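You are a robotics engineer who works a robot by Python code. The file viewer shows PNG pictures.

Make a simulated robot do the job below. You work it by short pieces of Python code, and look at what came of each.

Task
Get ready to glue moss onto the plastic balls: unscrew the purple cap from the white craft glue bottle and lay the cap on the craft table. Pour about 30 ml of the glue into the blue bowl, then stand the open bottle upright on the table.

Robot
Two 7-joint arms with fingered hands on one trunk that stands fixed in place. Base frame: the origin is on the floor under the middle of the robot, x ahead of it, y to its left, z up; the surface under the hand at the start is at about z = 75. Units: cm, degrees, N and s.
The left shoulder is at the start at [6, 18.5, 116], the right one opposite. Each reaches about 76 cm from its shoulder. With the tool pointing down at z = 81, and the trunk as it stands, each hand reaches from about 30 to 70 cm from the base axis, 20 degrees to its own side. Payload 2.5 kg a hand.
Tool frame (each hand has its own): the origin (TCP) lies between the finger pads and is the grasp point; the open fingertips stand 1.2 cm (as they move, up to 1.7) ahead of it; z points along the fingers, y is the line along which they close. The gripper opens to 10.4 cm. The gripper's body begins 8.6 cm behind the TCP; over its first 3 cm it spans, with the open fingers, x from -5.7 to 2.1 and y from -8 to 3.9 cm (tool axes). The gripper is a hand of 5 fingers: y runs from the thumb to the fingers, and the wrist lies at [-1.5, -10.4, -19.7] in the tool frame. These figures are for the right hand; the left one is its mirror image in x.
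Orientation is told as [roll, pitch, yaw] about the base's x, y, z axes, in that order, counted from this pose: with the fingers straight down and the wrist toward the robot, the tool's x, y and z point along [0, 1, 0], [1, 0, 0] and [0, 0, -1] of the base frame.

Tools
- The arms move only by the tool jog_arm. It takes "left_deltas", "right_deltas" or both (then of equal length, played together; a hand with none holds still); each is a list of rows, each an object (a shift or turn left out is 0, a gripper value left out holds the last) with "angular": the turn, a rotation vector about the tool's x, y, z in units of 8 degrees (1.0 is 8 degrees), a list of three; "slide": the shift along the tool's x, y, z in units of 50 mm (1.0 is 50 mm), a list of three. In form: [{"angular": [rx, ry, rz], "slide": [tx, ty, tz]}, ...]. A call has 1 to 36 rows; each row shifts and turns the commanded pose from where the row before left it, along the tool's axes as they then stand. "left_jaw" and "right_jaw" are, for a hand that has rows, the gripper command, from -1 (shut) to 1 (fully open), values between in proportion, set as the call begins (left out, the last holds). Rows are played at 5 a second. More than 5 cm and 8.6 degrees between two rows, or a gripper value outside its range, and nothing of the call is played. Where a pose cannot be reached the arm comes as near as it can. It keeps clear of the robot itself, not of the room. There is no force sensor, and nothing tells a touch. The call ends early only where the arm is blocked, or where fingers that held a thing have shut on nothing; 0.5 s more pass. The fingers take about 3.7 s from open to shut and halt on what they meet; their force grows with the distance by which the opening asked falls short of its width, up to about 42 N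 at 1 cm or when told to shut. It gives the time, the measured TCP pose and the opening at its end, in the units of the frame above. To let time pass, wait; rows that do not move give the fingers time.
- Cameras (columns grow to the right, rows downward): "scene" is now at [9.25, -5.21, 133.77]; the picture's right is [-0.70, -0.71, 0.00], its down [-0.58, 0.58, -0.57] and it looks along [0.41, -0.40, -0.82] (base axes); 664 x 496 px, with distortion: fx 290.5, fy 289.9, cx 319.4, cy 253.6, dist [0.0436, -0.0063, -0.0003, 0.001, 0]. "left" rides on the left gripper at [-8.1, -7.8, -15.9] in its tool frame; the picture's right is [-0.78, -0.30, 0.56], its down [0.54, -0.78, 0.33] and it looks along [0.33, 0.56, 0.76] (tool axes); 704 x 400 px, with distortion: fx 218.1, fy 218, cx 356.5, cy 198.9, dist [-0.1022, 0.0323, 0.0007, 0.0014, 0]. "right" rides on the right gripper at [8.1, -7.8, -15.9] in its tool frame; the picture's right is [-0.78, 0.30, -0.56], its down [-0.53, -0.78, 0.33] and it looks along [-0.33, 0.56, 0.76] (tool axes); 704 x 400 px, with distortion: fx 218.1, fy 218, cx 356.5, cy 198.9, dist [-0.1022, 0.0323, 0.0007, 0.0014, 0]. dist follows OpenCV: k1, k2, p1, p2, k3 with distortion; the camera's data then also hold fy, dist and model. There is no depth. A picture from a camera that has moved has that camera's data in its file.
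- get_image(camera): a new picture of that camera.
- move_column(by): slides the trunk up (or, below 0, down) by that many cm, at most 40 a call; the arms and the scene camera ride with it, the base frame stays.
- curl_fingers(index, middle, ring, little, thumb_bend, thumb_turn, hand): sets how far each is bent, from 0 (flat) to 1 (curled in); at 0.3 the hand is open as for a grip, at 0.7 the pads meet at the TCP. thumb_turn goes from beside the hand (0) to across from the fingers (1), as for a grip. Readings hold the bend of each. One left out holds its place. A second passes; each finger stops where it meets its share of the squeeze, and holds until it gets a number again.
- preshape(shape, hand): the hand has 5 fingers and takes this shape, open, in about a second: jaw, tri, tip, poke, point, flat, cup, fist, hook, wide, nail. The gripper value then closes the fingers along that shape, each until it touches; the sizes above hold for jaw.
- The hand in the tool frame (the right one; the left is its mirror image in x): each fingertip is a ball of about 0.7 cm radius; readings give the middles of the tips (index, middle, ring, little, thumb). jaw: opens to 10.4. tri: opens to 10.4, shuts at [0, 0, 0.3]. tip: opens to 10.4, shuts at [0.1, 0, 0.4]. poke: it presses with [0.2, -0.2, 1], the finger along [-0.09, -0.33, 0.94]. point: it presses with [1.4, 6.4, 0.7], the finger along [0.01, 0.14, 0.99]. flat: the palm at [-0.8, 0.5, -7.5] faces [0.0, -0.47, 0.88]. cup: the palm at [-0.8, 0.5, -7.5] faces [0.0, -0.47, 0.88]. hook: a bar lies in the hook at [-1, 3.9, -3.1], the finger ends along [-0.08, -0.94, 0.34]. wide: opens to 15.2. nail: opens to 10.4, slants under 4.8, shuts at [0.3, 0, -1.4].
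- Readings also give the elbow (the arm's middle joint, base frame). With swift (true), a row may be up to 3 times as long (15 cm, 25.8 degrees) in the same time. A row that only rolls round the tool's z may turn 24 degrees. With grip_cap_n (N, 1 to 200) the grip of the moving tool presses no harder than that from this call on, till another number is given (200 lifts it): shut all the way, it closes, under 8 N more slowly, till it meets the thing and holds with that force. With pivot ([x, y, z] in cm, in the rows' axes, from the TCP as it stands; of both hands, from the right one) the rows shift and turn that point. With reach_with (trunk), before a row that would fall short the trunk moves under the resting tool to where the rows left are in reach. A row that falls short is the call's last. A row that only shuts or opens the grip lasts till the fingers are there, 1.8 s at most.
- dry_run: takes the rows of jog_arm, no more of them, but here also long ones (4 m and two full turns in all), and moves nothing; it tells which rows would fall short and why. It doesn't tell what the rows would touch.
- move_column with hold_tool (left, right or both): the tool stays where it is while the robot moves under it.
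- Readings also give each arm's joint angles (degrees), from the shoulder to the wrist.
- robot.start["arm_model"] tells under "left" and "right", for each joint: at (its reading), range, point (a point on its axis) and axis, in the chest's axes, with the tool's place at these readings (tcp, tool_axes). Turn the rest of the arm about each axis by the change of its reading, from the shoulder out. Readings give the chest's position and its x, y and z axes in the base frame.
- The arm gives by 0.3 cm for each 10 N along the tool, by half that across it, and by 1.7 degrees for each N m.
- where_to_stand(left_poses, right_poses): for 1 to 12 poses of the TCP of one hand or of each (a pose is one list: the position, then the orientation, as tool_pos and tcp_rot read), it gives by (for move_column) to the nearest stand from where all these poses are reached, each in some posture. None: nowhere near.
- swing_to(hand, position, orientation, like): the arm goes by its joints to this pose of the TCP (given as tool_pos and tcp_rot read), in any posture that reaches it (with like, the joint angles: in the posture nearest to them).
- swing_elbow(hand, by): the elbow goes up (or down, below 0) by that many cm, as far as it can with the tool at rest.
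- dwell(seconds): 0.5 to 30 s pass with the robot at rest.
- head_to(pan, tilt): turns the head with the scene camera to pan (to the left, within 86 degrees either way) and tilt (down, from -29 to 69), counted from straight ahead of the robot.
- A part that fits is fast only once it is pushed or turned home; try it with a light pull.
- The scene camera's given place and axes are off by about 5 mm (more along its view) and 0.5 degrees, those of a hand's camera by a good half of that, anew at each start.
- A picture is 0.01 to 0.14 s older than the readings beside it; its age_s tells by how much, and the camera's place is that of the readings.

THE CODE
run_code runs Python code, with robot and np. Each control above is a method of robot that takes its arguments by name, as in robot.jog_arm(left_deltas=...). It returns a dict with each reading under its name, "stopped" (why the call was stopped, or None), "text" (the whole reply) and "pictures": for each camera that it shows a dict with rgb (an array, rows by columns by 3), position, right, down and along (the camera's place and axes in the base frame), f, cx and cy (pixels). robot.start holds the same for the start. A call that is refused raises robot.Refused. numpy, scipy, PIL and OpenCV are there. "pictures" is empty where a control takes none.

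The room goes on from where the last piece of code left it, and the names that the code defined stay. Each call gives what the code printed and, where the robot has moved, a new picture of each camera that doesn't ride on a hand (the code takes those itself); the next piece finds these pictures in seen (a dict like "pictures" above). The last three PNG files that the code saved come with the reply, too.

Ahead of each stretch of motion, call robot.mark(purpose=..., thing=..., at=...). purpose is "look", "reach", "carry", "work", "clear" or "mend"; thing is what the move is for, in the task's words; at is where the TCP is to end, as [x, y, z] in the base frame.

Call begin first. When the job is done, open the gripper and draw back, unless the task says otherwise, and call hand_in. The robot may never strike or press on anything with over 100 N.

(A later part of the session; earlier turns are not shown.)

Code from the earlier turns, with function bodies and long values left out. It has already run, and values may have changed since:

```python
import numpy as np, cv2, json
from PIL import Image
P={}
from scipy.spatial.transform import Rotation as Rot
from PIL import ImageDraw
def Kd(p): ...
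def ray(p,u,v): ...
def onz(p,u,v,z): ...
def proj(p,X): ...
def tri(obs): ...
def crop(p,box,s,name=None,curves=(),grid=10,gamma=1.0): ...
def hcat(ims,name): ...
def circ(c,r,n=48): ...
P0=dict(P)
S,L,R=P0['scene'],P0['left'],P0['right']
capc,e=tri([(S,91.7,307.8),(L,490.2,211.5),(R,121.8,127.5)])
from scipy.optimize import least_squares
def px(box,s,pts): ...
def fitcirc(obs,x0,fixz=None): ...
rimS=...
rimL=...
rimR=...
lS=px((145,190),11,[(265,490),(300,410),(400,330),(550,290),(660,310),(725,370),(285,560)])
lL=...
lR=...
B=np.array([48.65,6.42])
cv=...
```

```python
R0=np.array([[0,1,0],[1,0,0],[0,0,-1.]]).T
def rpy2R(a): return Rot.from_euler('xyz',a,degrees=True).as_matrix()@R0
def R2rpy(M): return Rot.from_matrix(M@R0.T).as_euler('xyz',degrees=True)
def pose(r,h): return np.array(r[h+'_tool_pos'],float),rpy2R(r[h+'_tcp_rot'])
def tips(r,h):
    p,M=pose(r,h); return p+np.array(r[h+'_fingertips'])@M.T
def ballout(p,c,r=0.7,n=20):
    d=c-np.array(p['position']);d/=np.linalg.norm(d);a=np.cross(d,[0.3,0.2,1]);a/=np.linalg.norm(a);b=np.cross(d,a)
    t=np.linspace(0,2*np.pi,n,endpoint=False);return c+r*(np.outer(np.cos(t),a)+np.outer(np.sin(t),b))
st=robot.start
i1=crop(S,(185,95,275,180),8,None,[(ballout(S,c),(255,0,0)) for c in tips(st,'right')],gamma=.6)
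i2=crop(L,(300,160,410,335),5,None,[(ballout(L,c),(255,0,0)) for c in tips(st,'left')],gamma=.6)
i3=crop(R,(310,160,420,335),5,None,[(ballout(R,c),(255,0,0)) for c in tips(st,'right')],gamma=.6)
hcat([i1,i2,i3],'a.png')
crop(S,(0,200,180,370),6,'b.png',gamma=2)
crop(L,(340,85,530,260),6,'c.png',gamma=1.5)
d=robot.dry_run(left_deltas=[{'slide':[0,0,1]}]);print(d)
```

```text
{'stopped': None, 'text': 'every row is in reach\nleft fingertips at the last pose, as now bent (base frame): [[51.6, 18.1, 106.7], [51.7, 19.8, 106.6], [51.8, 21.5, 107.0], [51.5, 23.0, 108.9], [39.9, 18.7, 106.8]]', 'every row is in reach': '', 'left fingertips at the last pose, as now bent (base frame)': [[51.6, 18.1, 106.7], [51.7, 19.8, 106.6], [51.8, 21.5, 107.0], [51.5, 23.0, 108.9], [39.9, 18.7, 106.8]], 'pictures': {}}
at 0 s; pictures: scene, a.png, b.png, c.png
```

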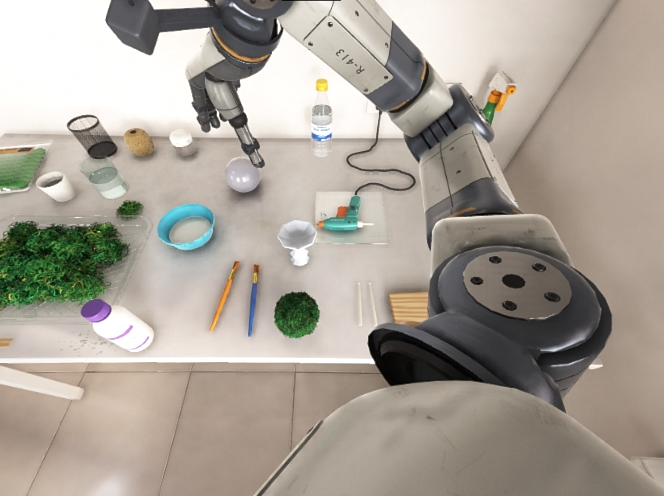

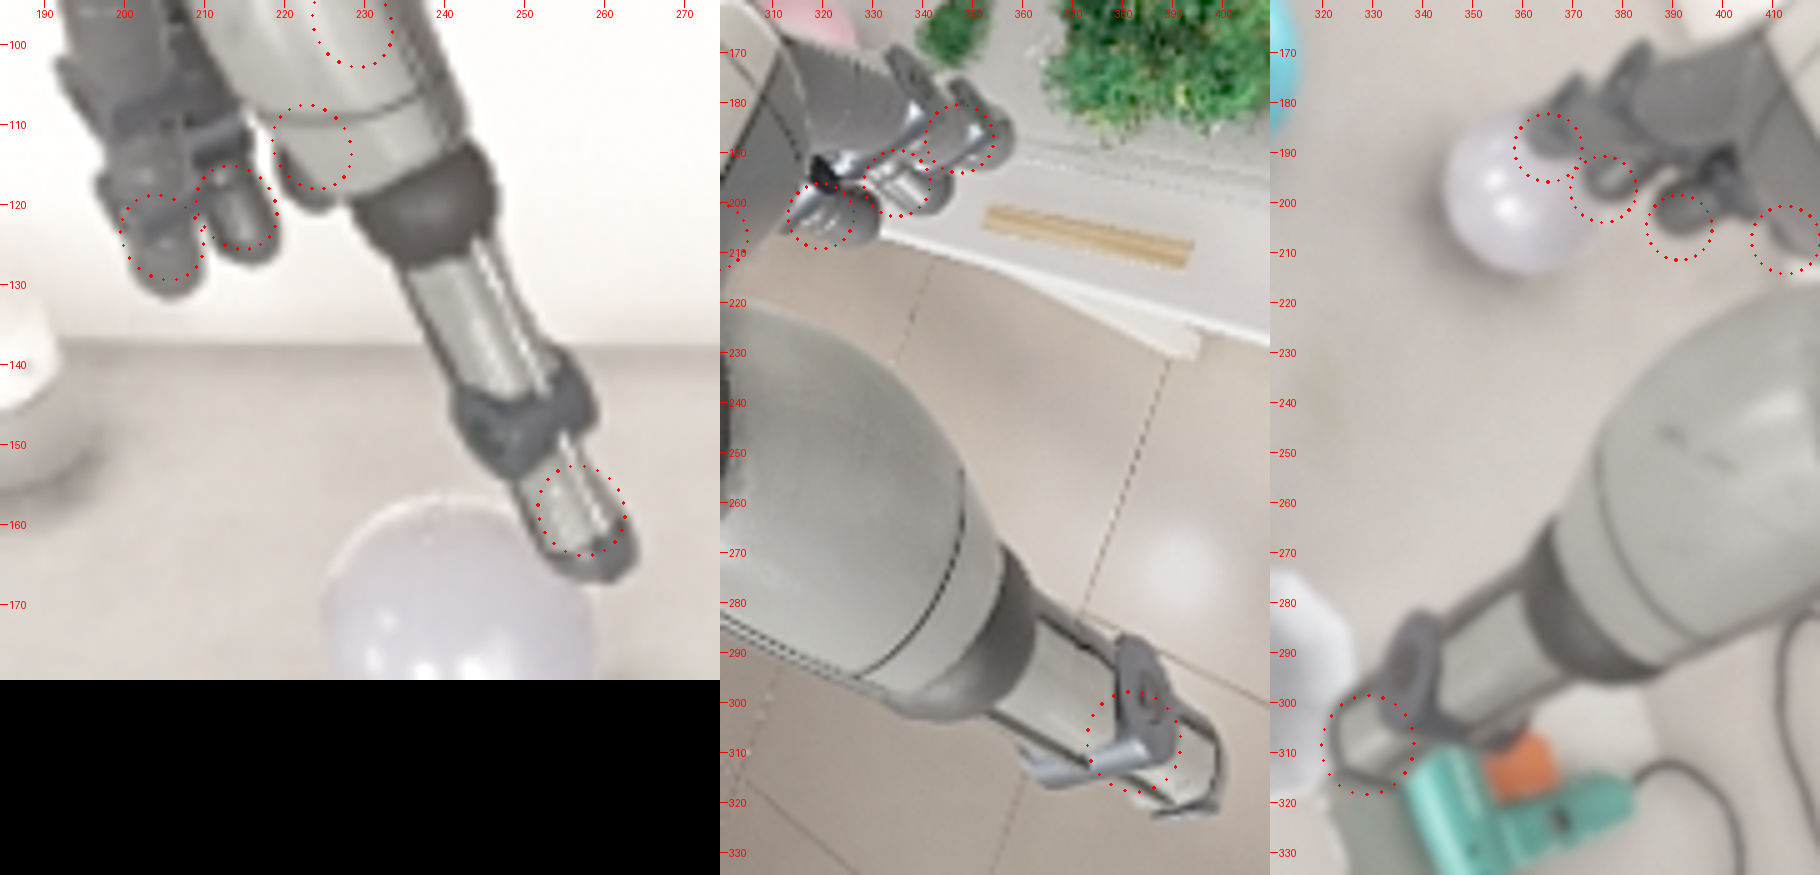

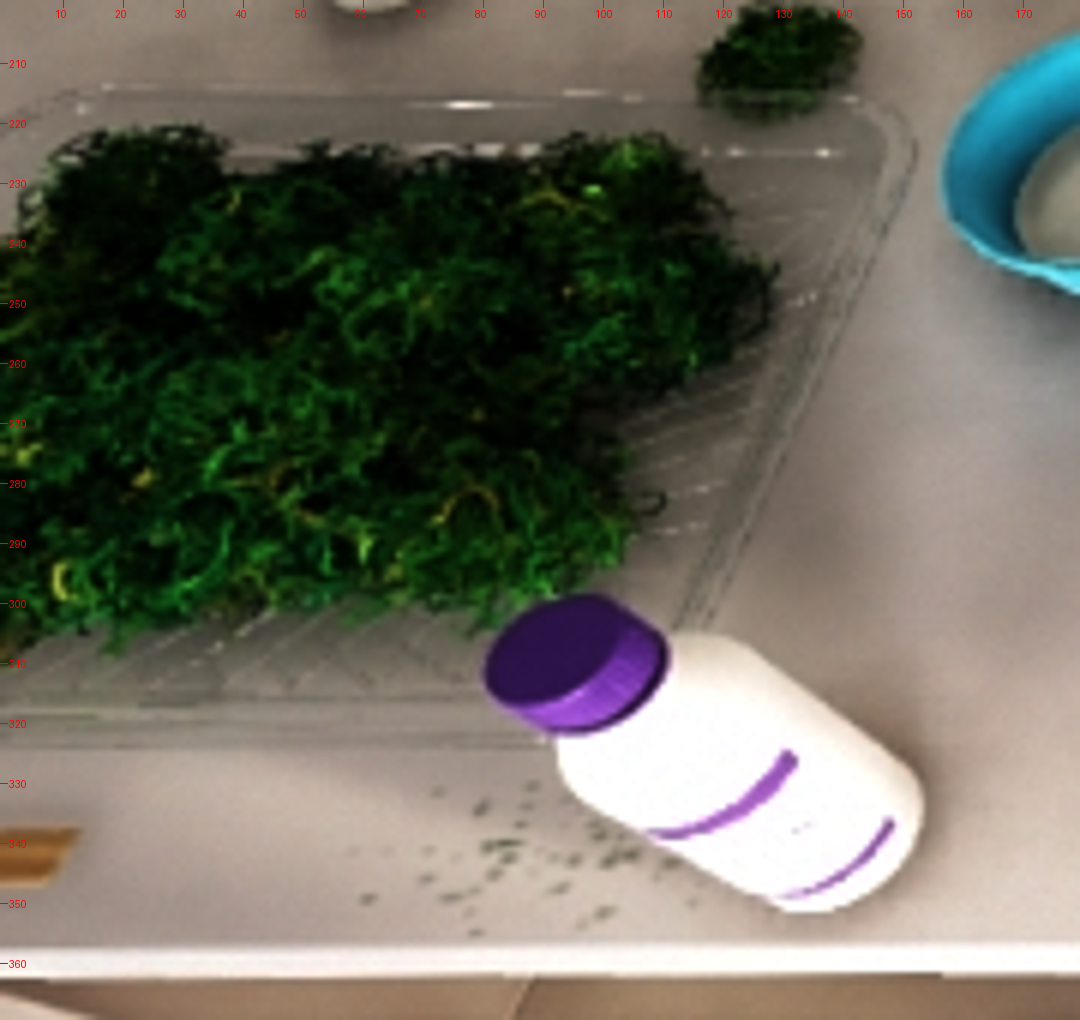

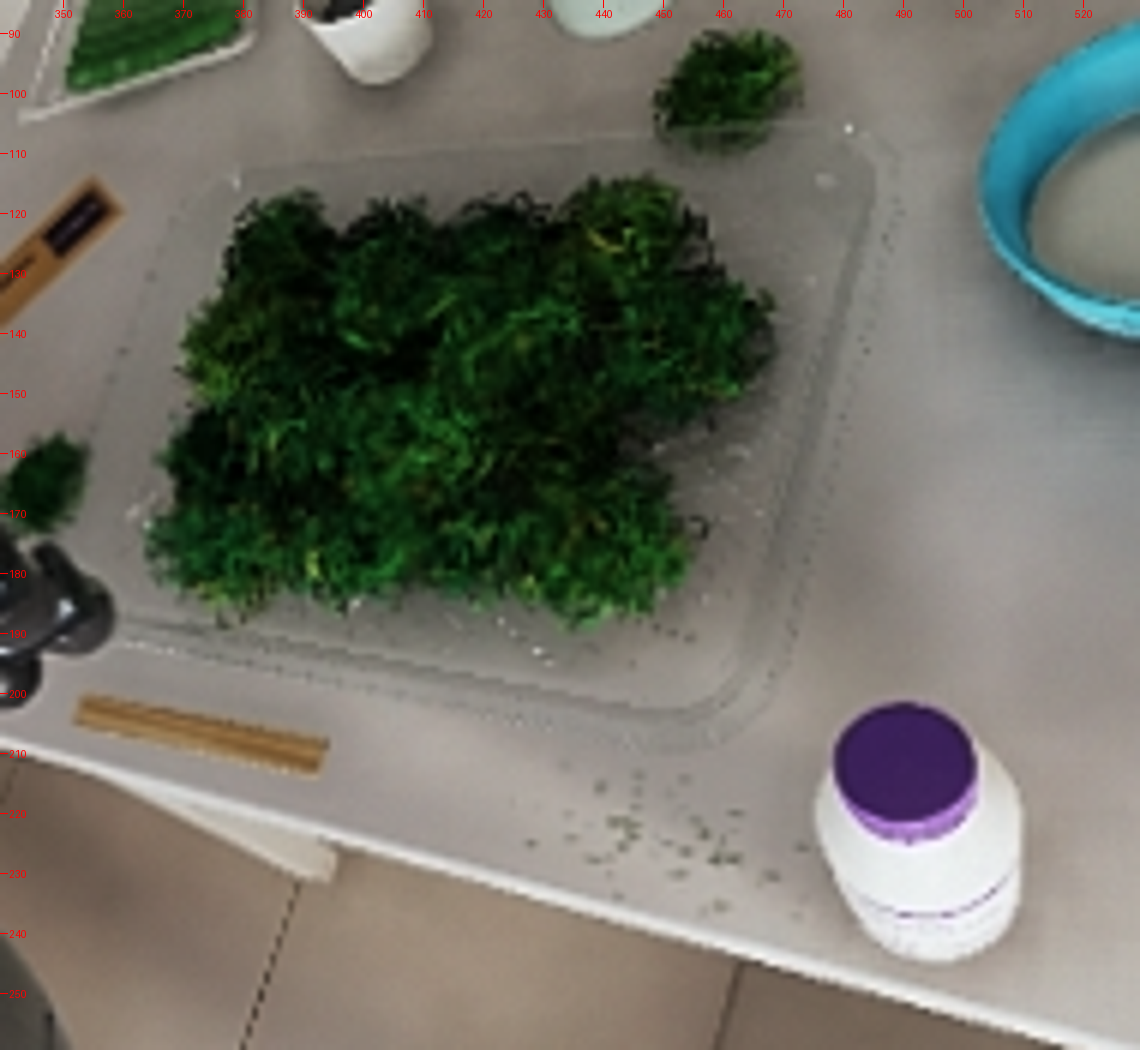

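```python
def corr(p,q):
    M=np.stack([p['right'],p['down'],p['along']],1); U,_,Vt=np.linalg.svd(M); M=U@Vt
    M2=M@Rot.from_rotvec(np.radians(q[3:6])).as_matrix()
    o=dict(p);o['position']=np.array(p['position'])+M@q[:3];o['right'],o['down'],o['along']=M2.T
    return o
def b2(box,s,x,y): return px(box,s,[(x,y)])[0]
bs=((0,200),6);bl=((340,85),6)
F=[ dict(S=(91.7,307.8),L=(490.2,211.5),R=(121.8,127.5)),
 dict(S=(211.3,330.5),L=(585,244.5),R=(171,243),dz=.35),
 dict(S=(249.5,336),L=(670.5,270.5),R=(171.5,289.5),dz=.35),
 dict(S=(237,261),L=(619.5,157.5),R=(266.5,232.5),dz=.35),
 dict(S=(256.5,264.5),L=(670.5,162.5),R=(268,254),dz=.35),
 dict(S=b2(*bs,481,808),L=b2(*bl,601,787),R=b2((90,105),10,542,150),dz=0.03),
 dict(S=b2(*bs,367,899),L=b2(*bl,531,843),R=b2((90,105),10,315,47),dz=0.03),
 dict(S=b2(*bs,603,913),L=b2(*bl,719,906),dz=0.03),
 dict(S=b2(*bs,476,932),L=b2(*bl,618,896),dz=0.03),
 dict(S=b2(*bs,82,828),L=b2(*bl,329,739),R=(129.3,66.5),dz=0.2),
 dict(S=b2(*bs,52,884),L=b2(*bl,319,774),R=(117.5,66.2),dz=0.2),
]
H=[dict(S=(205.5,127.3),L=(352.5,188.1),R=(365.9,185.5),x=[0.6,5.85,0.35],s=[.07,.1,.2]),
   dict(S=(215.4,123.5),L=(340.5,196.9),R=(377.5,194.3),x=[-1.08,5.9,0.45],s=[.07,.1,.2]),
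   dict(L=(325.9,203.1),R=(392.1,201.1),x=[-2.85,5.95,0.0],s=[.07,.1,.2]),
   dict(S=(259.8,163),x=[0,-5.9,0.25],s=[.07,.1,.2]),
   dict(L=(385.1,298.9),R=(336.3,294.9),x=[0.8,-5.7,-1.7],s=[.3,1,1]),]
raw=dict(S=S,L=L,R=R)
X0=[tri([(raw[c],*f[c]) for c in 'SLR' if c in f])[0] for f in F]
pl,Ml=pose(st,'left');pr,Mr=pose(st,'right')
def res(q):
    cams={c:corr(raw[c],q[6*i:6*i+6]) for i,c in enumerate('SLR')}
    o=list(q[:6]/[.35,.35,.6,.35,.35,.35])+list(q[6:12]/[.22,.22,.35,.22,.22,.22])+list(q[12:18]/[.22,.22,.35,.22,.22,.22])
    zt=q[18];o.append((zt-75)/.5);k=19
    for f in F:
        X=q[k:k+3];k+=3
        for c in 'SLR':
            if c in f:o+=list((proj(cams[c],X)[0]-f[c])/.5)
        if 'dz' in f:o.append((X[2]-zt-f['dz'])/(.15 if f['dz']>.1 else .03))
    for f in H:
        X=q[k:k+3];k+=3;o+=list((X-f['x'])/f['s'])
        for c in 'SLR':
            if c in f:
                W=pl+Ml@(X*[-1,1,1]) if c=='L' else pr+Mr@X
                o+=list((proj(cams[c],W)[0]-f[c])/.8)
    for ob in [(rimS,rimL,rimR),(lS,lL[:-4],lR[1:-1])]:
        cq=q[k:k+4];k+=4
        for c,pts in zip('SLR',ob):
            for u,v in pts:
                X=onz(cams[c],u,v,cq[2]);o.append((np.hypot(*(X[:2]-cq[:2]))-cq[3])/.2)
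    return np.array(o)
q0=np.concatenate([np.zeros(18),[75.3],*X0,*[f['x'] for f in H],[65,-15,80,6.6],[65,-15,77,5]])
sol=least_squares(res,q0);q=sol.x
print(q[:18].reshape(3,6),'table',q[18],'cap',q[19:22],'rim',q[-8:-4],'liq',q[-4:],np.sqrt(np.mean(sol.fun**2)))
sd=np.sqrt(np.diag(np.linalg.inv(sol.jac.T@sol.jac)));print(sd[18:22],sd[-8:])
CQ=dict(scene=q[:6].copy(),left=q[6:12].copy(),right=q[12:18].copy())
Sc,Lc,Rc=[corr(P0[c],CQ[c]) for c in ['scene','left','right']]
B=q[19:21].copy();zc=q[21];ZT=q[18]
cv=[(circ([*B,zc],1.65),(255,255,0)),(circ([*B,zc-2],1.7),(0,255,0)),(circ([*B,ZT+.5],2.7),(255,0,0)),(circ([*B,85.3],2.7),(0,0,255))]
crop(Sc,(70,280,170,365),10,'a.png',cv,gamma=2)
crop(Lc,(460,190,530,260),13,'b.png',cv)
crop(Rc,(90,105,180,200),10,'c.png',cv,gamma=2)
print('tray far corner',tri([(Sc,*b2(*bs,900,118)),(Lc,*b2(*bl,885,143))]))
for z in [77,78,79,80]:
    print(z,[onz(Sc,*b2(*bs,300,747),z)[:2]@[.7071,-.7071],onz(Lc,*b2(*bl,520,722),z)[:2]@[.7071,-.7071]],[onz(Sc,*b2(*bs,800,430),z)[:2]@[.7071,.7071],onz(Lc,*b2(*bl,833,485),z)[:2]@[.7071,.7071]],onz(Lc,*b2(*bl,745,728),z))
print('moss',tri([(Sc,*b2(*bs,365,545)),(Lc,*b2(*bl,528,580))]),tri([(Sc,*b2(*bs,540,195)),(Lc,*b2(*bl,600,235))]))
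```

```text
[[ 0.34 -0.25 -0.69 -0.17 -0.34 -0.08]
 [-0.41 -0.02  0.17  0.11 -0.29  0.01]
 [-0.14  0.16 -0.15 -0.24 -0.08  0.06]] table 75.24079302327743 cap [48.88  6.84 90.46] rim [ 65.42 -14.77  80.03   6.76] liq [ 65.39 -14.68  76.93   5.17] 0.5419299833255539
[0.34 0.18 0.08 0.27] [0.29 0.11 0.35 0.05 0.31 0.12 0.42 0.08]
tray far corner (array([75.51, -9.3 , 77.51]), [0.02985900185087912, 0.029859001850887832])
77 [np.float64(32.23799341428224), np.float64(32.25032900094102)] [np.float64(45.638780058437796), np.float64(45.75286611190016)] [56.83  9.13 77.  ]
78 [np.float64(31.851795555828847), np.float64(31.991723338328168)] [np.float64(44.888553931215114), np.float64(45.53578955085757)] [56.46  9.16 78.  ]
79 [np.float64(31.465597697375436), np.float64(31.733117675715306)] [np.float64(44.13832780399242), np.float64(45.318712989814976)] [56.09  9.2  79.  ]
80 [np.float64(31.079399838922036), np.float64(31.474512013102444)] [np.float64(43.388101676769736), np.float64(45.10163642877239)] [55.72  9.24 80.  ]
moss (array([65.14, 12.49, 81.29]), [0.3406962140182507, 0.34069621401825734]) (array([77.39,  2.4 , 80.96]), [0.11016185070539676, 0.11016185070540228])
at 0 s; pictures: a.png, b.png, c.png
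```

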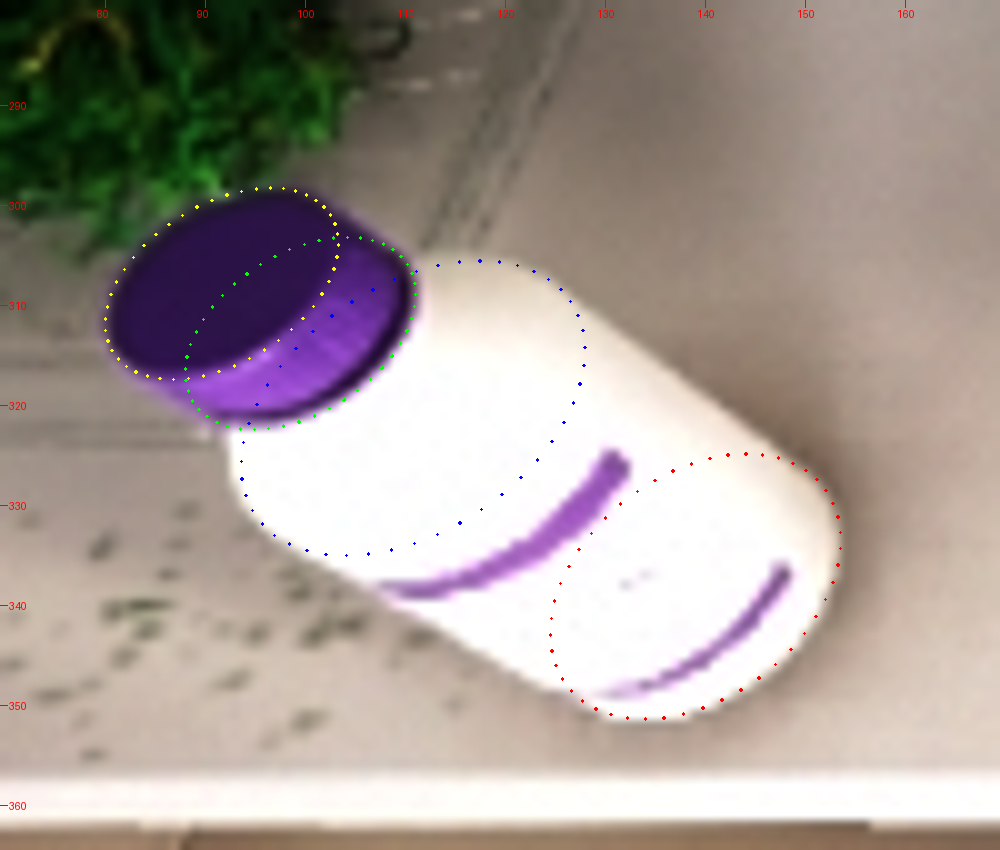

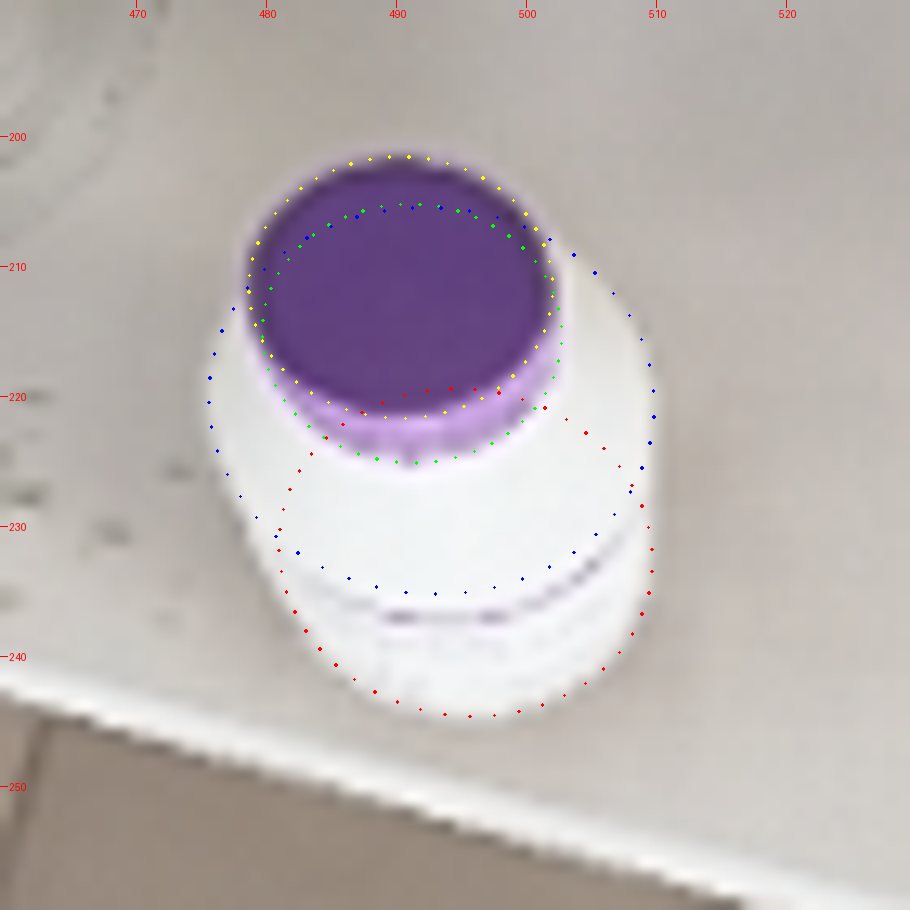

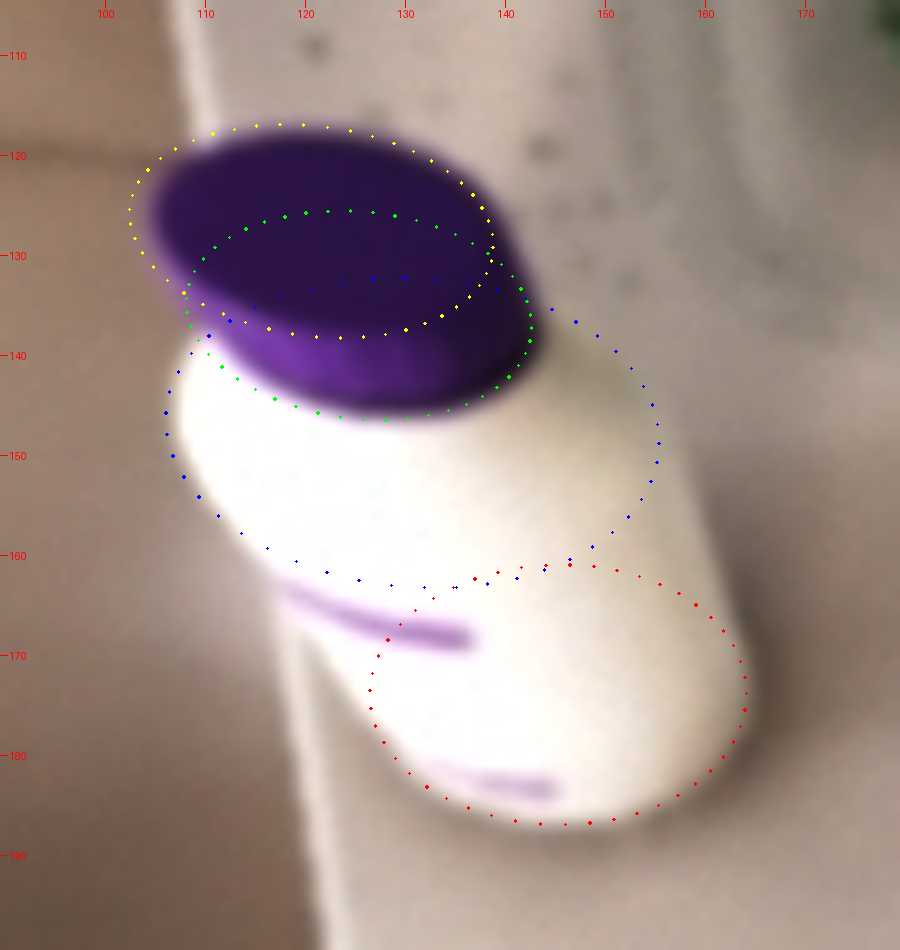

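```python
AM=robot.start['arm_model']
BOWL=np.array([65.4,-14.75])
def fk(h,qd,chest=(0,0,116.0)):
    m=AM[h];Rm=np.eye(3);t=np.zeros(3);pts=[];ax=[]
    for i in range(7):
        p=np.array(m['point'][i]);a=np.array(m['axis'][i]);a=a/np.linalg.norm(a)
        pts.append(Rm@p+t+chest);ax.append(Rm@a)
        Ri=Rot.from_rotvec(a*np.radians(qd[i]-m['at'][i])).as_matrix()
        t=t+Rm@(p-Ri@p);Rm=Rm@Ri
    return Rm@np.array(m['tcp'])+t+chest,Rm@np.array(m['tool_axes']).T,np.array(pts),np.array(ax)
def ik(h,q0,p,M,chest=(0,0,116.0),it=60,kn=0.0):
    q=np.array(q0,float);rg=np.array(AM[h]['range'])
    for _ in range(it):
        x,Rm,pts,ax=fk(h,q,chest)
        e=np.concatenate([(p-x)/30,Rot.from_matrix(M@Rm.T).as_rotvec()])
        if np.linalg.norm(e)<2e-4:break
        J=np.vstack([np.cross(ax,x-pts).T/30,ax.T])
        w=np.ones(7)
        for k in range(3):
            Jw=J*w
            dq=w*(Jw.T@np.linalg.solve(Jw@Jw.T+1e-3*np.eye(6),e))
            qn=q+np.degrees(dq);bad=(qn<rg[:,0])|(qn>rg[:,1])
            if not bad.any():break
            w[bad]=0.02
        s=min(1,10/np.abs(np.degrees(dq)).max())
        q=np.clip(q+s*np.degrees(dq),rg[:,0],rg[:,1])
    return q,np.linalg.norm(e),pts
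def Rz(a): return Rot.from_euler('z',a,degrees=True).as_matrix()
def sideL(hd,pitch=0):
    z=np.array([np.cos(np.radians(hd)),np.sin(np.radians(hd)),0]);x=np.array([0,0,-1.]);y=np.cross(z,x)
    M=np.stack([x,y,z],1)
    return Rot.from_rotvec(y*np.radians(pitch)).as_matrix()@M
def interp(p0,M0,p1,M1,n):
    rv=Rot.from_matrix(M1@M0.T).as_rotvec()
    return [(p0+(p1-p0)*s,Rot.from_rotvec(rv*s).as_matrix()@M0) for s in np.linspace(0,1,n+1)[1:]]
def track(h,q,path,chest=(0,0,116.0),every=1):
    for i,(p,M) in enumerate(path):
        q,e,pts=ik(h,q,p,M,chest)
        if every and (i%every==every-1 or i==len(path)-1):print(i,np.round(q),'err %.3f'%e,'elbow',np.round(pts[3]),'wrist',np.round(pts[5]))
    return q
ql=np.array(st['left_joint angles']);qr=np.array(st['right_joint angles'])
for hd in [-45,-65]:
    print('left hd',hd);Mg=sideL(hd);qg=track('left',ql,interp(pl,Ml,np.array([*B,82.5]),Mg,16),every=2)
print('right')
qq=track('right',qr,interp(pr,Mr,np.array([*B,90]),R0,10),every=10)
print('cw');track('right',qq,[(np.array([*B,90]),Rz(-a)@R0) for a in range(10,190,10)],every=2)
print('ccw');track('right',qq,[(np.array([*B,90]),Rz(a)@R0) for a in range(10,190,10)],every=2)
```

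```text
left hd -45
1 [ 73.  56. -44. 120.  65. -93.  60.] err 0.000 elbow [ 22.  40. 113.] wrist [ 34.  22. 127.]
3 [ 60.  62. -43. 127.  57. -78.  72.] err 0.000 elbow [ 19.  42. 110.] wrist [ 33.  22. 121.]
5 [ 45.  65. -43. 131.  43. -63.  87.] err 0.000 elbow [ 16.  42. 108.] wrist [ 31.  22. 115.]
7 [ 30.  64. -42. 131.  22. -51. 104.] err 0.000 elbow [ 14.  42. 106.] wrist [ 30.  22. 108.]
9 [ 14.  56. -39. 127.  -2. -42. 120.] err 0.000 elbow [ 12.  40. 101.] wrist [ 29.  21. 101.]
11 [  1.  41. -32. 118. -25. -31. 132.] err 0.000 elbow [ 8. 35. 95.] wrist [28. 19. 95.]
13 [-10.  17. -19. 104. -49. -11. 143.] err 0.000 elbow [ 3. 26. 90.] wrist [28. 17. 88.]
15 [-10. -17.   8.  86. -59.  22. 131.] err 0.000 elbow [ 3. 11. 90.] wrist [28. 13. 81.]
left hd -65
1 [ 73.  56. -44. 118.  67. -93.  57.] err 0.000 elbow [ 22.  40. 113.] wrist [ 35.  22. 127.]
3 [ 60.  61. -41. 123.  64. -77.  65.] err 0.000 elbow [ 19.  42. 110.] wrist [ 34.  24. 122.]
5 [ 46.  66. -40. 125.  57. -59.  73.] err 0.000 elbow [ 16.  43. 109.] wrist [ 33.  25. 116.]
7 [ 32.  66. -40. 124.  46. -42.  84.] err 0.000 elbow [ 14.  43. 107.] wrist [ 33.  25. 109.]
9 [ 18.  61. -37. 120.  31. -27.  94.] err 0.000 elbow [ 12.  41. 103.] wrist [ 32.  25. 102.]
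11 [  7.  49. -32. 111.  20. -14.  98.] err 0.000 elbow [10. 38. 98.] wrist [32. 24. 95.]
13 [  2.  37. -31.  98.  17.   2.  98.] err 0.000 elbow [ 9. 34. 94.] wrist [31. 23. 88.]
15 [  3.  26. -32.  80.  17.  20.  98.] err 0.000 elbow [ 9. 30. 91.] wrist [31. 20. 81.]
right
9 [  64.    5.  -72.   89. -153.   93. -109.] err 0.000 elbow [ 31. -19. 105.] wrist [ 38.   5. 110.]
cw
1 [  64.   -3.  -71.   80. -158.  104.  -94.] err 0.000 elbow [ 30. -15. 105.] wrist [ 39.   9. 110.]
3 [  64.  -12.  -69.   67. -162.  112.  -81.] err 0.000 elbow [ 30. -11. 105.] wrist [ 40.  12. 110.]
5 [  71.  -20.  -73.   49. -152.  114.  -64.] err 0.000 elbow [ 30.  -8. 108.] wrist [ 42.  15. 110.]
7 [  83.  -23.  -94.   36. -118.  110.  -44.] err 0.057 elbow [ 30.  -6. 112.] wrist [ 45.  15. 110.]
9 [  82.  -23.  -91.   31. -113.  114.  -29.] err 0.125 elbow [ 30.  -6. 113.] wrist [ 47.  14. 110.]
11 [ 84. -23. -94.  25. -99. 115. -13.] err 0.175 elbow [ 30.  -6. 113.] wrist [ 49.  12. 111.]
13 [ 84. -23. -94.  19. -89. 115.   3.] err 0.203 elbow [ 30.  -6. 114.] wrist [ 50.  10. 111.]
15 [ 84. -23. -89.  13. -84. 114.  18.] err 0.207 elbow [ 30.  -6. 114.] wrist [ 52.   8. 111.]
17 [ 83. -22. -73.   9. -91. 111.  34.] err 0.187 elbow [ 30.  -6. 113.] wrist [ 53.   5. 111.]
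ccw
1 [  64.   12.  -71.   92. -145.   80. -127.] err 0.000 elbow [ 30. -22. 105.] wrist [ 40.   2. 110.]
3 [  65.   16.  -71.   90. -132.   68. -151.] err 0.000 elbow [ 30. -24. 106.] wrist [ 42.  -1. 110.]
5 [  94.   17. -109.   84.  -90.   36. -171.] err 0.012 elbow [ 32. -25. 117.] wrist [ 45.  -3. 110.]
7 [ 101.   16. -119.   93.  -93.   26. -172.] err 0.224 elbow [ 32. -24. 120.] wrist [ 41.  -3. 109.]
9 [ 116.   -1. -147.   84. -140.  -27. -121.] err 0.328 elbow [ 31. -17. 127.] wrist [ 44.  -3. 109.]
11 [ 103.   -7. -147.   46. -164.  -66. -109.] err 0.209 elbow [ 32. -14. 120.] wrist [ 53.  -2. 110.]
13 [  99.  -11. -147.   35. -164.  -81. -121.] err 0.331 elbow [ 32. -12. 119.] wrist [ 54.  -1. 111.]
15 [ 101.  -15. -147.   34. -164.  -90. -134.] err 0.471 elbow [ 32. -11. 119.] wrist [ 54.   2. 113.]
17 [ 105.  -18. -147.   36. -164.  -96. -147.] err 0.621 elbow [ 31.  -9. 121.] wrist [ 52.   5. 115.]
at 0 s; pictures: none, as the robot has not moved
```

```python
def rows(p0,M0,path):
    o=[]
    for p,M in path:
        o.append({'slide':(M0.T@(p-p0)/5).tolist(),'angular':(np.degrees(Rot.from_matrix(M0.T@M).as_rotvec())/8).tolist()});p0,M0=p,M
    return o
def hv(a): return np.array([np.cos(np.radians(a)),np.sin(np.radians(a)),0])
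Z=np.array([0,0,1.])
def pourpose(th,lip,phi,hd,hm=7.7,rl=1.3):
    T=Rot.from_rotvec(np.cross(Z,hv(phi))*np.radians(th)).as_matrix()
    return np.array(lip)-T@(Z*hm+hv(phi)*rl),T@sideL(hd)
for hd in [-50,-60]:
    Mg=sideL(hd);pg=np.array([*B,82.8])
    path=interp(pl,Ml,pg-8*hv(hd),Mg,8)+[(pg,Mg)]
    print(hd,robot.dry_run(left_deltas=rows(pl,Ml,path))['text'])
    print(pg+np.array(st['left_fingertips'])@Mg.T)
    q1=track('left',ql,path,every=20)
    for phi,h2 in [(-90,-45),(-80,-45),(-100,-55)]:
        lip=np.array([*BOWL,86.5])-2*hv(phi)
        p2=[(pg+[0,0,6],Mg)]+[pourpose(t,lip+Z*max(0,70-t)*.15,phi,h2) for t in [30,45,60,75,90,105]]
        print(phi,h2,robot.dry_run(left_deltas=rows(pl,Ml,path+p2))['text'][:300])
        track('left',q1,p2,every=2)
pc=np.array([*B,90.3])
for y0,y1 in [(-30,50),(-40,55),(-50,60),(-60,70),(-40,110)]:
    path=interp(pr,Mr,pc+[0,0,6],Rz(y0)@R0,6)+[(pc,Rz(y0)@R0)]+[(pc,Rz(a)@R0) for a in np.arange(y0+10,y1+1,10)]+[(pc,Rz(y1)@R0)]
    print(y0,y1,robot.dry_run(right_deltas=rows(pr,Mr,path))['text'])
```

```text
-50 every row is in reach
left fingertips at the last pose, as now bent (base frame): [[53.6, 10.2, 83.3], [53.7, 10.2, 81.6], [53.5, 10.6, 79.9], [52.1, 11.9, 78.4], [44.5, 2.8, 82.7]]
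[[53.51 10.33 83.48]
 [53.66 10.32 81.7 ]
 [53.44 10.76 79.94]
 [52.06 11.96 78.47]
 [44.49  2.96 82.79]]
8 [-10.  -8.   2.  87. -55.  19. 136.] err 0.000 elbow [ 3. 15. 89.] wrist [28. 15. 81.]
-90 -45 left hand would fall short: row 11 (row 11: the arm would meet the robot's body; short by 13.9 cm and 19.0 degrees; another posture of the arm reaches the last pose; with reach_with the robot looks for a place from which the rows are in reach)
left fingertips at the last pose, as now bent (base fram
1 [  34.  -15.  -27.   41. -103.  -23.  171.] err 0.000 elbow [22. 11. 96.] wrist [44. -1. 88.]
3 [ 30. -19. -13.  49. -98. -18. 120.] err 0.000 elbow [20.  9. 95.] wrist [44. -1. 90.]
5 [ 32. -22. -16.  54. -79. -27.  71.] err 0.000 elbow [21.  8. 96.] wrist [44. -4. 94.]
6 [ 35. -23. -21.  53. -76. -34.  57.] err 0.000 elbow [22.  7. 97.] wrist [44. -6. 96.]
-80 -45 left hand would fall short: row 11 (row 11: the arm would meet the robot's body; short by 10.7 cm and 15.0 degrees; another posture of the arm reaches the last pose; with reach_with the robot looks for a place from which the rows are in reach)
left fingertips at the last pose, as now bent (base fram
1 [ 32. -12. -32.  52. -73. -27. 145.] err 0.000 elbow [21. 12. 95.] wrist [43. -2. 90.]
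3 [ 33. -12. -34.  58. -54. -39. 100.] err 0.000 elbow [22. 12. 95.] wrist [43. -3. 93.]
5 [ 41. -17. -39.  53. -50. -55.  71.] err 0.000 elbow [24. 10. 98.] wrist [44. -7. 98.]
6 [ 48. -22. -41.  44. -51. -61.  61.] err 0.000 elbow [ 25.   7. 101.] wrist [ 44. -10. 100.]
-100 -55 left hand would fall short: row 11, 12 (row 11: joint 7 at its end (1 is at the shoulder); short by 4.3 cm and 6.0 degrees; another posture of the arm reaches the last pose; with reach_with the robot looks for a place from which the rows are in reach)
left fingertips at the last pose, as now bent (b
1 [ 35.  -9. -26.  47. -83.  -9. 152.] err 0.075 elbow [22. 12. 95.] wrist [46.  2. 90.]
3 [ 37. -11. -23.  43. -94. -10. 132.] err 0.000 elbow [23. 13. 96.] wrist [47.  3. 90.]
5 [ 36. -14. -23.  52. -59. -18.  63.] err 0.000 elbow [23. 11. 96.] wrist [46. -0. 94.]
6 [ 39. -14. -29.  54. -56. -26.  50.] err 0.000 elbow [24. 11. 97.] wrist [46. -2. 96.]
-60 every row is in reach
left fingertips at the last pose, as now bent (base frame): [[54.1, 9.4, 83.3], [54.2, 9.3, 81.6], [54.1, 9.7, 79.9], [52.9, 11.2, 78.4], [43.9, 3.6, 82.7]]
[[54.05  9.47 83.48]
 [54.19  9.44 81.7 ]
 [54.05  9.91 79.94]
 [52.9  11.33 78.47]
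 [43.88  3.78 82.79]]
8 [ -4.  16. -18.  84. -10.  16. 114.] err 0.000 elbow [ 6. 25. 90.] wrist [30. 19. 81.]
-90 -45 every row is in reach
left fingertips at the last pose, as now bent (base frame): [[69.7, -7.4, 93.3], [69.9, -5.8, 93.7], [69.7, -4.2, 94.5], [68.1, -3.1, 96.0], [61.4, -4.7, 85.5]]
1 [ 35. -13. -31.  41. -98. -25. 170.] err 0.000 elbow [22. 11. 96.] wrist [44. -1. 88.]
3 [ 31. -16. -20.  49. -89. -22. 119.] err 0.000 elbow [21. 10. 95.] wrist [44. -1. 90.]
5 [ 32. -22. -16.  54. -79. -27.  72.] err 0.000 elbow [21.  8. 96.] wrist [44. -4. 94.]
6 [ 35. -23. -21.  53. -76. -34.  57.] err 0.000 elbow [22.  7. 97.] wrist [44. -6. 96.]
-80 -45 every row is in reach
left fingertips at the last pose, as now bent (base frame): [[68.9, -6.4, 92.5], [68.8, -4.8, 92.9], [68.4, -3.3, 93.7], [66.9, -2.5, 95.4], [59.0, -5.8, 86.2]]
1 [ 29. -18. -19.  52. -84. -20. 142.] err 0.000 elbow [20. 10. 95.] wrist [43. -2. 90.]
3 [ 29. -20. -19.  58. -64. -31.  91.] err 0.000 elbow [20.  9. 95.] wrist [43. -3. 93.]
5 [ 37. -22. -27.  53. -60. -50.  66.] err 0.000 elbow [22.  8. 97.] wrist [44. -7. 98.]
6 [ 48. -22. -40.  44. -52. -61.  61.] err 0.000 elbow [ 25.   7. 101.] wrist [ 44. -10. 100.]
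-100 -55 left hand would fall short: row 11 (row 11: the arm would meet the robot's body; short by 3.3 cm and 4.0 degrees; another posture of the arm reaches the last pose; with reach_with the robot looks for a place from which the rows are in reach)
left fingertips at the last pose, as now bent (base frame)
1 [ 38. -22.  10.  35. -42.  13.  77.] err 0.000 elbow [23.  9. 98.] wrist [47.  2. 88.]
3 [ 36. -22.   7.  43. -54.   4.  62.] err 0.000 elbow [22.  9. 97.] wrist [47.  3. 90.]
5 [ 34. -20. -10.  52. -60. -12.  50.] err 0.000 elbow [22.  9. 96.] wrist [46. -0. 94.]
6 [ 36. -20. -17.  54. -61. -20.  41.] err 0.000 elbow [22.  9. 97.] wrist [46. -2. 96.]
-30 50 every row is in reach
right fingertips at the last pose, as now bent (base frame): [[52.3, 11.7, 90.0], [53.6, 10.7, 89.9], [54.9, 9.6, 90.3], [55.9, 8.5, 92.2], [45.2, 2.3, 90.0]]
-40 55 every row is in reach
right fingertips at the last pose, as now bent (base frame): [[51.8, 12.0, 90.0], [53.3, 11.1, 89.9], [54.7, 10.1, 90.3], [55.8, 9.1, 92.2], [45.6, 2.1, 90.1]]
-50 60 every row is in reach
right fingertips at the last pose, as now bent (base frame): [[51.4, 12.2, 90.0], [52.9, 11.4, 89.9], [54.3, 10.6, 90.3], [55.5, 9.7, 92.2], [46.0, 1.8, 90.1]]
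-60 70 right hand would fall short: row 6, 7, 20, 21 (row 6: the arm would meet the other arm; short by 1.3 cm and 3.0 degrees; another posture of the arm reaches the last pose; with reach_with the robot looks for a place from which the rows are in reach)
right fingertips at the last pose, as now bent (base frame): [[50.4, 12.5, 90.0], [52.0, 12.0, 89.9], [53.6, 11.5, 90.3], [55.0, 10.8, 92.2], [47.0, 1.3, 90.1]]
-40 110 right hand would fall short: row 18, 19, 20, 21, 22, 23 (row 18: joint 7 at its end (1 is at the shoulder); short by 0.1 cm and 10.0 degrees; another posture of the arm reaches the last pose; with reach_with the robot looks for a place from which the rows are in reach)
right fingertips at the last pose, as now bent (base frame): [[46.4, 12.1, 90.0], [48.0, 12.8, 89.9], [49.6, 13.4, 90.3], [51.1, 13.7, 92.2], [51.0, 1.3, 90.1]]
at 0 s; pictures: scene
```

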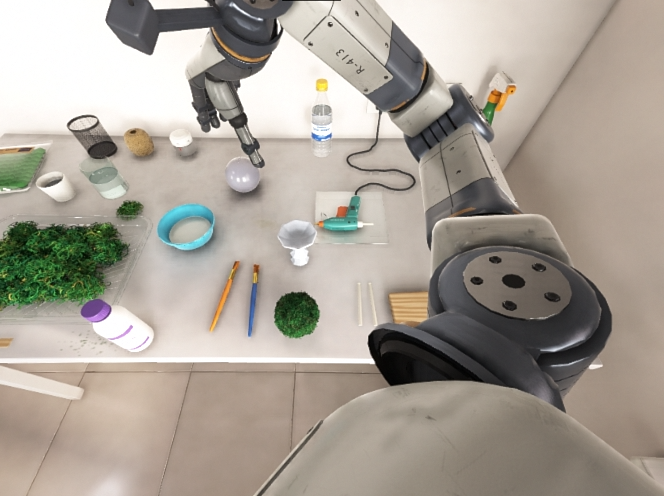

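```python
def sm(s): return s*s*(3-2*s)
def lpath(hd,phi,h2,dz):
    Mg=sideL(hd);pg=np.array([*B,82.8+dz])
    path=interp(pl,Ml,pg-8*hv(hd),Mg,8)+[(pg,Mg)]
    lip=np.array([*BOWL,86.5+dz])-2*hv(phi)
    pa,Ma=pourpose(35,lip+Z*5,phi,h2)
    p2=[(pg+[0,0,4],Mg)]+interp(pg+[0,0,4],Mg,pa,Ma,5)+[pourpose(t,lip+Z*max(0,70-t)*.15,phi,h2) for t in [45,60,75,90,105]]
    return path+p2+p2[::-1][1:]+[(pg,Mg),(pg-8*hv(hd),Mg)]
for dz in [0,6,10,14]:
    print('--- trunk',-dz)
    for hd in [-60,-75]:
        for phi,h2 in [(-90,-50),(-80,-45),(-90,-60),(-100,-65)]:
            print(hd,phi,h2,robot.dry_run(left_deltas=rows(pl,Ml,lpath(hd,phi,h2,dz)))['text'].split('\n')[0][:130])
    pc=np.array([*B,90.3+dz])
    for y0,y1 in [(-30,50),(-40,55),(-50,60),(-60,65)]:
        path=[(pr,Mr)]*9+interp(pr,Mr,pc+[0,0,4],Rz(y0)@R0,3)+[(pc,Rz(a)@R0) for a in [y0,0,y1,0,y0,0,y1,0,y0,0,y1,0,y0,0,y1]]+[(pc+4*Z,Rz(y1)@R0)]
        lp=lpath(-70,-90,-50,dz)[:9];lp+=[lp[-1]]*(len(path)-9)
        print('R',y0,y1,robot.dry_run(right_deltas=rows(pr,Mr,path),left_deltas=rows(pl,Ml,lp))['text'].split('\n')[0][:150])
```

```text
--- trunk 0
-60 -90 -50 every row is in reach
-60 -80 -45 every row is in reach
-60 -90 -60 every row is in reach
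-60 -100 -65 every row is in reach
-75 -90 -50 every row is in reach
-75 -80 -45 every row is in reach
-75 -90 -60 every row is in reach
-75 -100 -65 every row is in reach
R -30 50 every row is in reach
R -40 55 every row is in reach
R -50 60 right hand would fall short: row 28 (row 28: joint 7 at its end (1 is at the shoulder); short by 3.1 cm and 0.0 degrees; another posture of the arm re
R -60 65 right hand would fall short: row 15, 19, 23, 27, 28 (row 15: joint 7 at its end (1 is at the shoulder); short by 0.0 cm and 5.0 degrees; another postu
--- trunk -6
-60 -90 -50 every row is in reach
-60 -80 -45 every row is in reach
-60 -90 -60 every row is in reach
-60 -100 -65 every row is in reach
-75 -90 -50 every row is in reach
-75 -80 -45 every row is in reach
-75 -90 -60 every row is in reach
-75 -100 -65 every row is in reach
R -30 50 every row is in reach
R -40 55 every row is in reach
R -50 60 right hand would fall short: row 28 (row 28: joint 7 at its end (1 is at the shoulder); short by 3.0 cm and 1.0 degrees; another posture of the arm re
R -60 65 right hand would fall short: row 15, 19, 23, 27, 28 (row 15: joint 7 at its end (1 is at the shoulder); short by 0.0 cm and 6.0 degrees; another postu
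--- trunk -10
-60 -90 -50 every row is in reach
-60 -80 -45 every row is in reach
-60 -90 -60 every row is in reach
-60 -100 -65 every row is in reach
-75 -90 -50 every row is in reach
-75 -80 -45 every row is in reach
-75 -90 -60 every row is in reach
-75 -100 -65 every row is in reach
R -30 50 every row is in reach
R -40 55 every row is in reach
R -50 60 right hand would fall short: row 28 (row 28: joint 7 at its end (1 is at the shoulder); short by 3.4 cm and 1.0 degrees; another posture of the arm re
R -60 65 right hand would fall short: row 15, 19, 23, 27, 28 (row 15: joint 7 at its end (1 is at the shoulder); short by 0.1 cm and 6.0 degrees; another postu
--- trunk -14
-60 -90 -50 every row is in reach
-60 -80 -45 every row is in reach
-60 -90 -60 every row is in reach
-60 -100 -65 every row is in reach
-75 -90 -50 every row is in reach
-75 -80 -45 every row is in reach
-75 -90 -60 every row is in reach
-75 -100 -65 every row is in reach
R -30 50 every row is in reach
R -40 55 every row is in reach
R -50 60 right hand would fall short: row 28 (row 28: joint 7 at its end (1 is at the shoulder); short by 3.5 cm and 2.0 degrees; another posture of the arm re
R -60 65 right hand would fall short: row 15, 19, 23, 27, 28 (row 15: joint 7 at its end (1 is at the shoulder); short by 0.0 cm and 7.0 degrees; another postu
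at 0 s; pictures: scene
```

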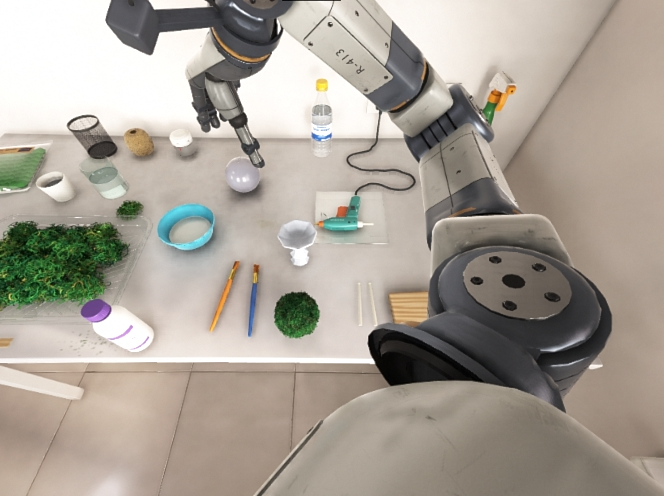

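```python
def show(r,hs=('left','right')):
    print('t',r['t'],'stopped',r['stopped'],'chest',r.get('chest position'))
    for h in hs:
        print(h,r[h+'_tool_pos'],r[h+'_tcp_rot'],'w',r[h+'_gripper_width'],'\n  q',r[h+'_joint angles'],'elbow',r[h+'_elbow'],'\n  tips',r[h+'_fingertips'],r[h+'_bend'])
    ex=[l for l in r['text'].split('\n') if not l.startswith(('t:','left_','right_','trunk travel','chest ','head pan'))]
    if ex:print(ex)
def pic(c):
    p=robot.get_image(camera=c)['pictures'][c];o=corr(p,CQ[c]);o['raw']={k:p[k] for k in ['position','right','down','along']};return o
def ease(n,a=0.3):
    t=(np.arange(n)+.5)/n;v=np.minimum(1,np.minimum(t,1-t)/a);return np.cumsum(v)/v.sum()
def curve(pts,M0,M1,n,a=0.3,r0=0,r1=1):
    from math import comb
    pts=np.array(pts,float);k=len(pts)-1
    tt=np.linspace(0,1,200);C=sum(comb(k,i)*np.outer((1-tt)**(k-i)*tt**i,pts[i]) for i in range(k+1))
    d=np.r_[0,np.cumsum(np.linalg.norm(np.diff(C,axis=0),axis=1))]+tt*1e-9;d/=d[-1]
    rv=Rot.from_matrix(M1@M0.T).as_rotvec()
    return [(np.array([np.interp(s,d,C[:,j]) for j in range(3)]),Rot.from_rotvec(rv*np.clip((s-r0)/(r1-r0),0,1)).as_matrix()@M0) for s in ease(n,a)]
CMD={}
def go(h,path,dry=False,**kw):
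    global last
    rw=rows(*CMD[h],path)
    if dry:
        print('max step',max(np.linalg.norm(x['slide'])*5 for x in rw),max(np.linalg.norm(x['angular'])*8 for x in rw))
        return robot.dry_run(**{h+'_deltas':rw})['text']
    r=robot.jog_arm(**{h+'_deltas':rw},**kw);CMD[h]=path[-1];last=r
    p,M=pose(r,h);print('err',p-path[-1][0],np.degrees(Rot.from_matrix(M@path[-1][1].T).as_rotvec()))
    return r
HD=-62;Mg=sideL(HD);pg=np.array([*B,82.7])+0.0*hv(HD)
robot.mark(purpose='reach',thing='white craft glue bottle',at=pg.round(1).tolist())
r=robot.move_column(by=-8);show(r)
CMD={h:pose(r,h) for h in ['left','right']}
p0,M0=CMD['left'];pre=pg-7*hv(HD)
path=curve([p0,pre-4*hv(HD)+2*Z,pre],M0,Mg,18,.25)
t=go('left',path,dry=True);print(t)
print('min tip dist',min(np.linalg.norm((p+M@np.array(f))[:2]-B) for p,M in path for f in r['left_fingertips']))
if t.startswith('every'):
    r=go('left',path,left_jaw=0.7);show(r)
    P1={c:pic(c) for c in ['scene','left','right']}
    cv=[(circ([*B,zc],1.65),(255,255,0)),(circ([*B,zc-2],1.7),(0,255,0)),(circ([*B,ZT+.5],2.75),(255,0,0)),(circ([*B,85.3],2.75),(0,0,255)),(circ([*BOWL,80.03],6.76),(255,0,0))]
    crop(P1['left'],(0,0,704,400),2,'a.png',grid=50)
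    crop(P1['left'],(380,130,540,310),6,'b.png',cv)
```

```text
t 1.5 stopped None chest [0.03, 0.07, 107.91]
left [45.73, 18.61, 104.01] [-0.1, -0.1, 0.1] w 10.38 
  q [85.2, 49.2, -47.6, 111.1, 68.0, -106.0, 48.9] elbow [24.96, 37.99, 107.44] 
  tips [[-0.68, 5.79, 0.31], [1.1, 5.9, 0.41], [2.86, 6.01, -0.07], [4.33, 5.73, -1.88], [0.01, -5.86, 0.15]] [0.3, 0.3, 0.3, 0.3, 0.3, 0.97]
right [43.9, -22.04, 101.55] [0.0, 0.1, 0.0] w 10.38 
  q [72.6, 55.7, -36.6, 117.4, -112.9, 105.7, -135.3] elbow [21.85, -39.9, 104.77] 
  tips [[0.55, 5.82, 0.3], [-1.04, 5.86, 0.39], [-2.87, 5.88, -0.04], [-4.28, 5.78, -1.84], [0.01, -5.86, 0.2]] [0.3, 0.3, 0.3, 0.3, 0.3, 0.97]
max step 1.6637208753651462 6.876443262713065
every row is in reach
left fingertips at the last pose, as now bent (base frame): [[50.8, 15.5, 83.3], [51.0, 15.5, 81.6], [50.9, 15.9, 79.9], [49.7, 17.4, 78.4], [40.5, 10.2, 82.7]]
min tip dist 8.845230353133827
err [-0.06  0.18 -0.07] [-0.36  0.04 -0.2 ]
t 5.5 stopped None chest [0.04, 0.07, 107.94]
left [45.53, 13.2, 82.63] [-90.3, 0.2, 27.8] w 8.8 
  q [-13.6, 33.9, -12.3, 106.3, -15.3, 8.6, 134.1] elbow [2.36, 33.37, 85.34] 
  tips [[-0.62, 5.11, 0.43], [1.07, 5.14, 0.47], [2.7, 5.24, 0.01], [4.22, 5.17, -1.58], [0.07, -5.16, 0.33]] [0.36, 0.36, 0.36, 0.36, 0.36, 0.98]
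right [43.89, -22.19, 101.5] [0.0, 0.1, 0.0] w 10.38 
  q [72.5, 55.8, -36.6, 117.5, -113.0, 105.6, -135.2] elbow [21.85, -40.18, 104.68] 
  tips [[0.55, 5.82, 0.3], [-1.04, 5.86, 0.39], [-2.87, 5.88, -0.04], [-4.28, 5.78, -1.84], [0.01, -5.86, 0.2]] [0.3, 0.3, 0.3, 0.3, 0.3, 0.97]
["left joints allow a turn about the tool's z of: [360.0, -60.0]"]
at 5 s; pictures: scene, a.png, b.png
```

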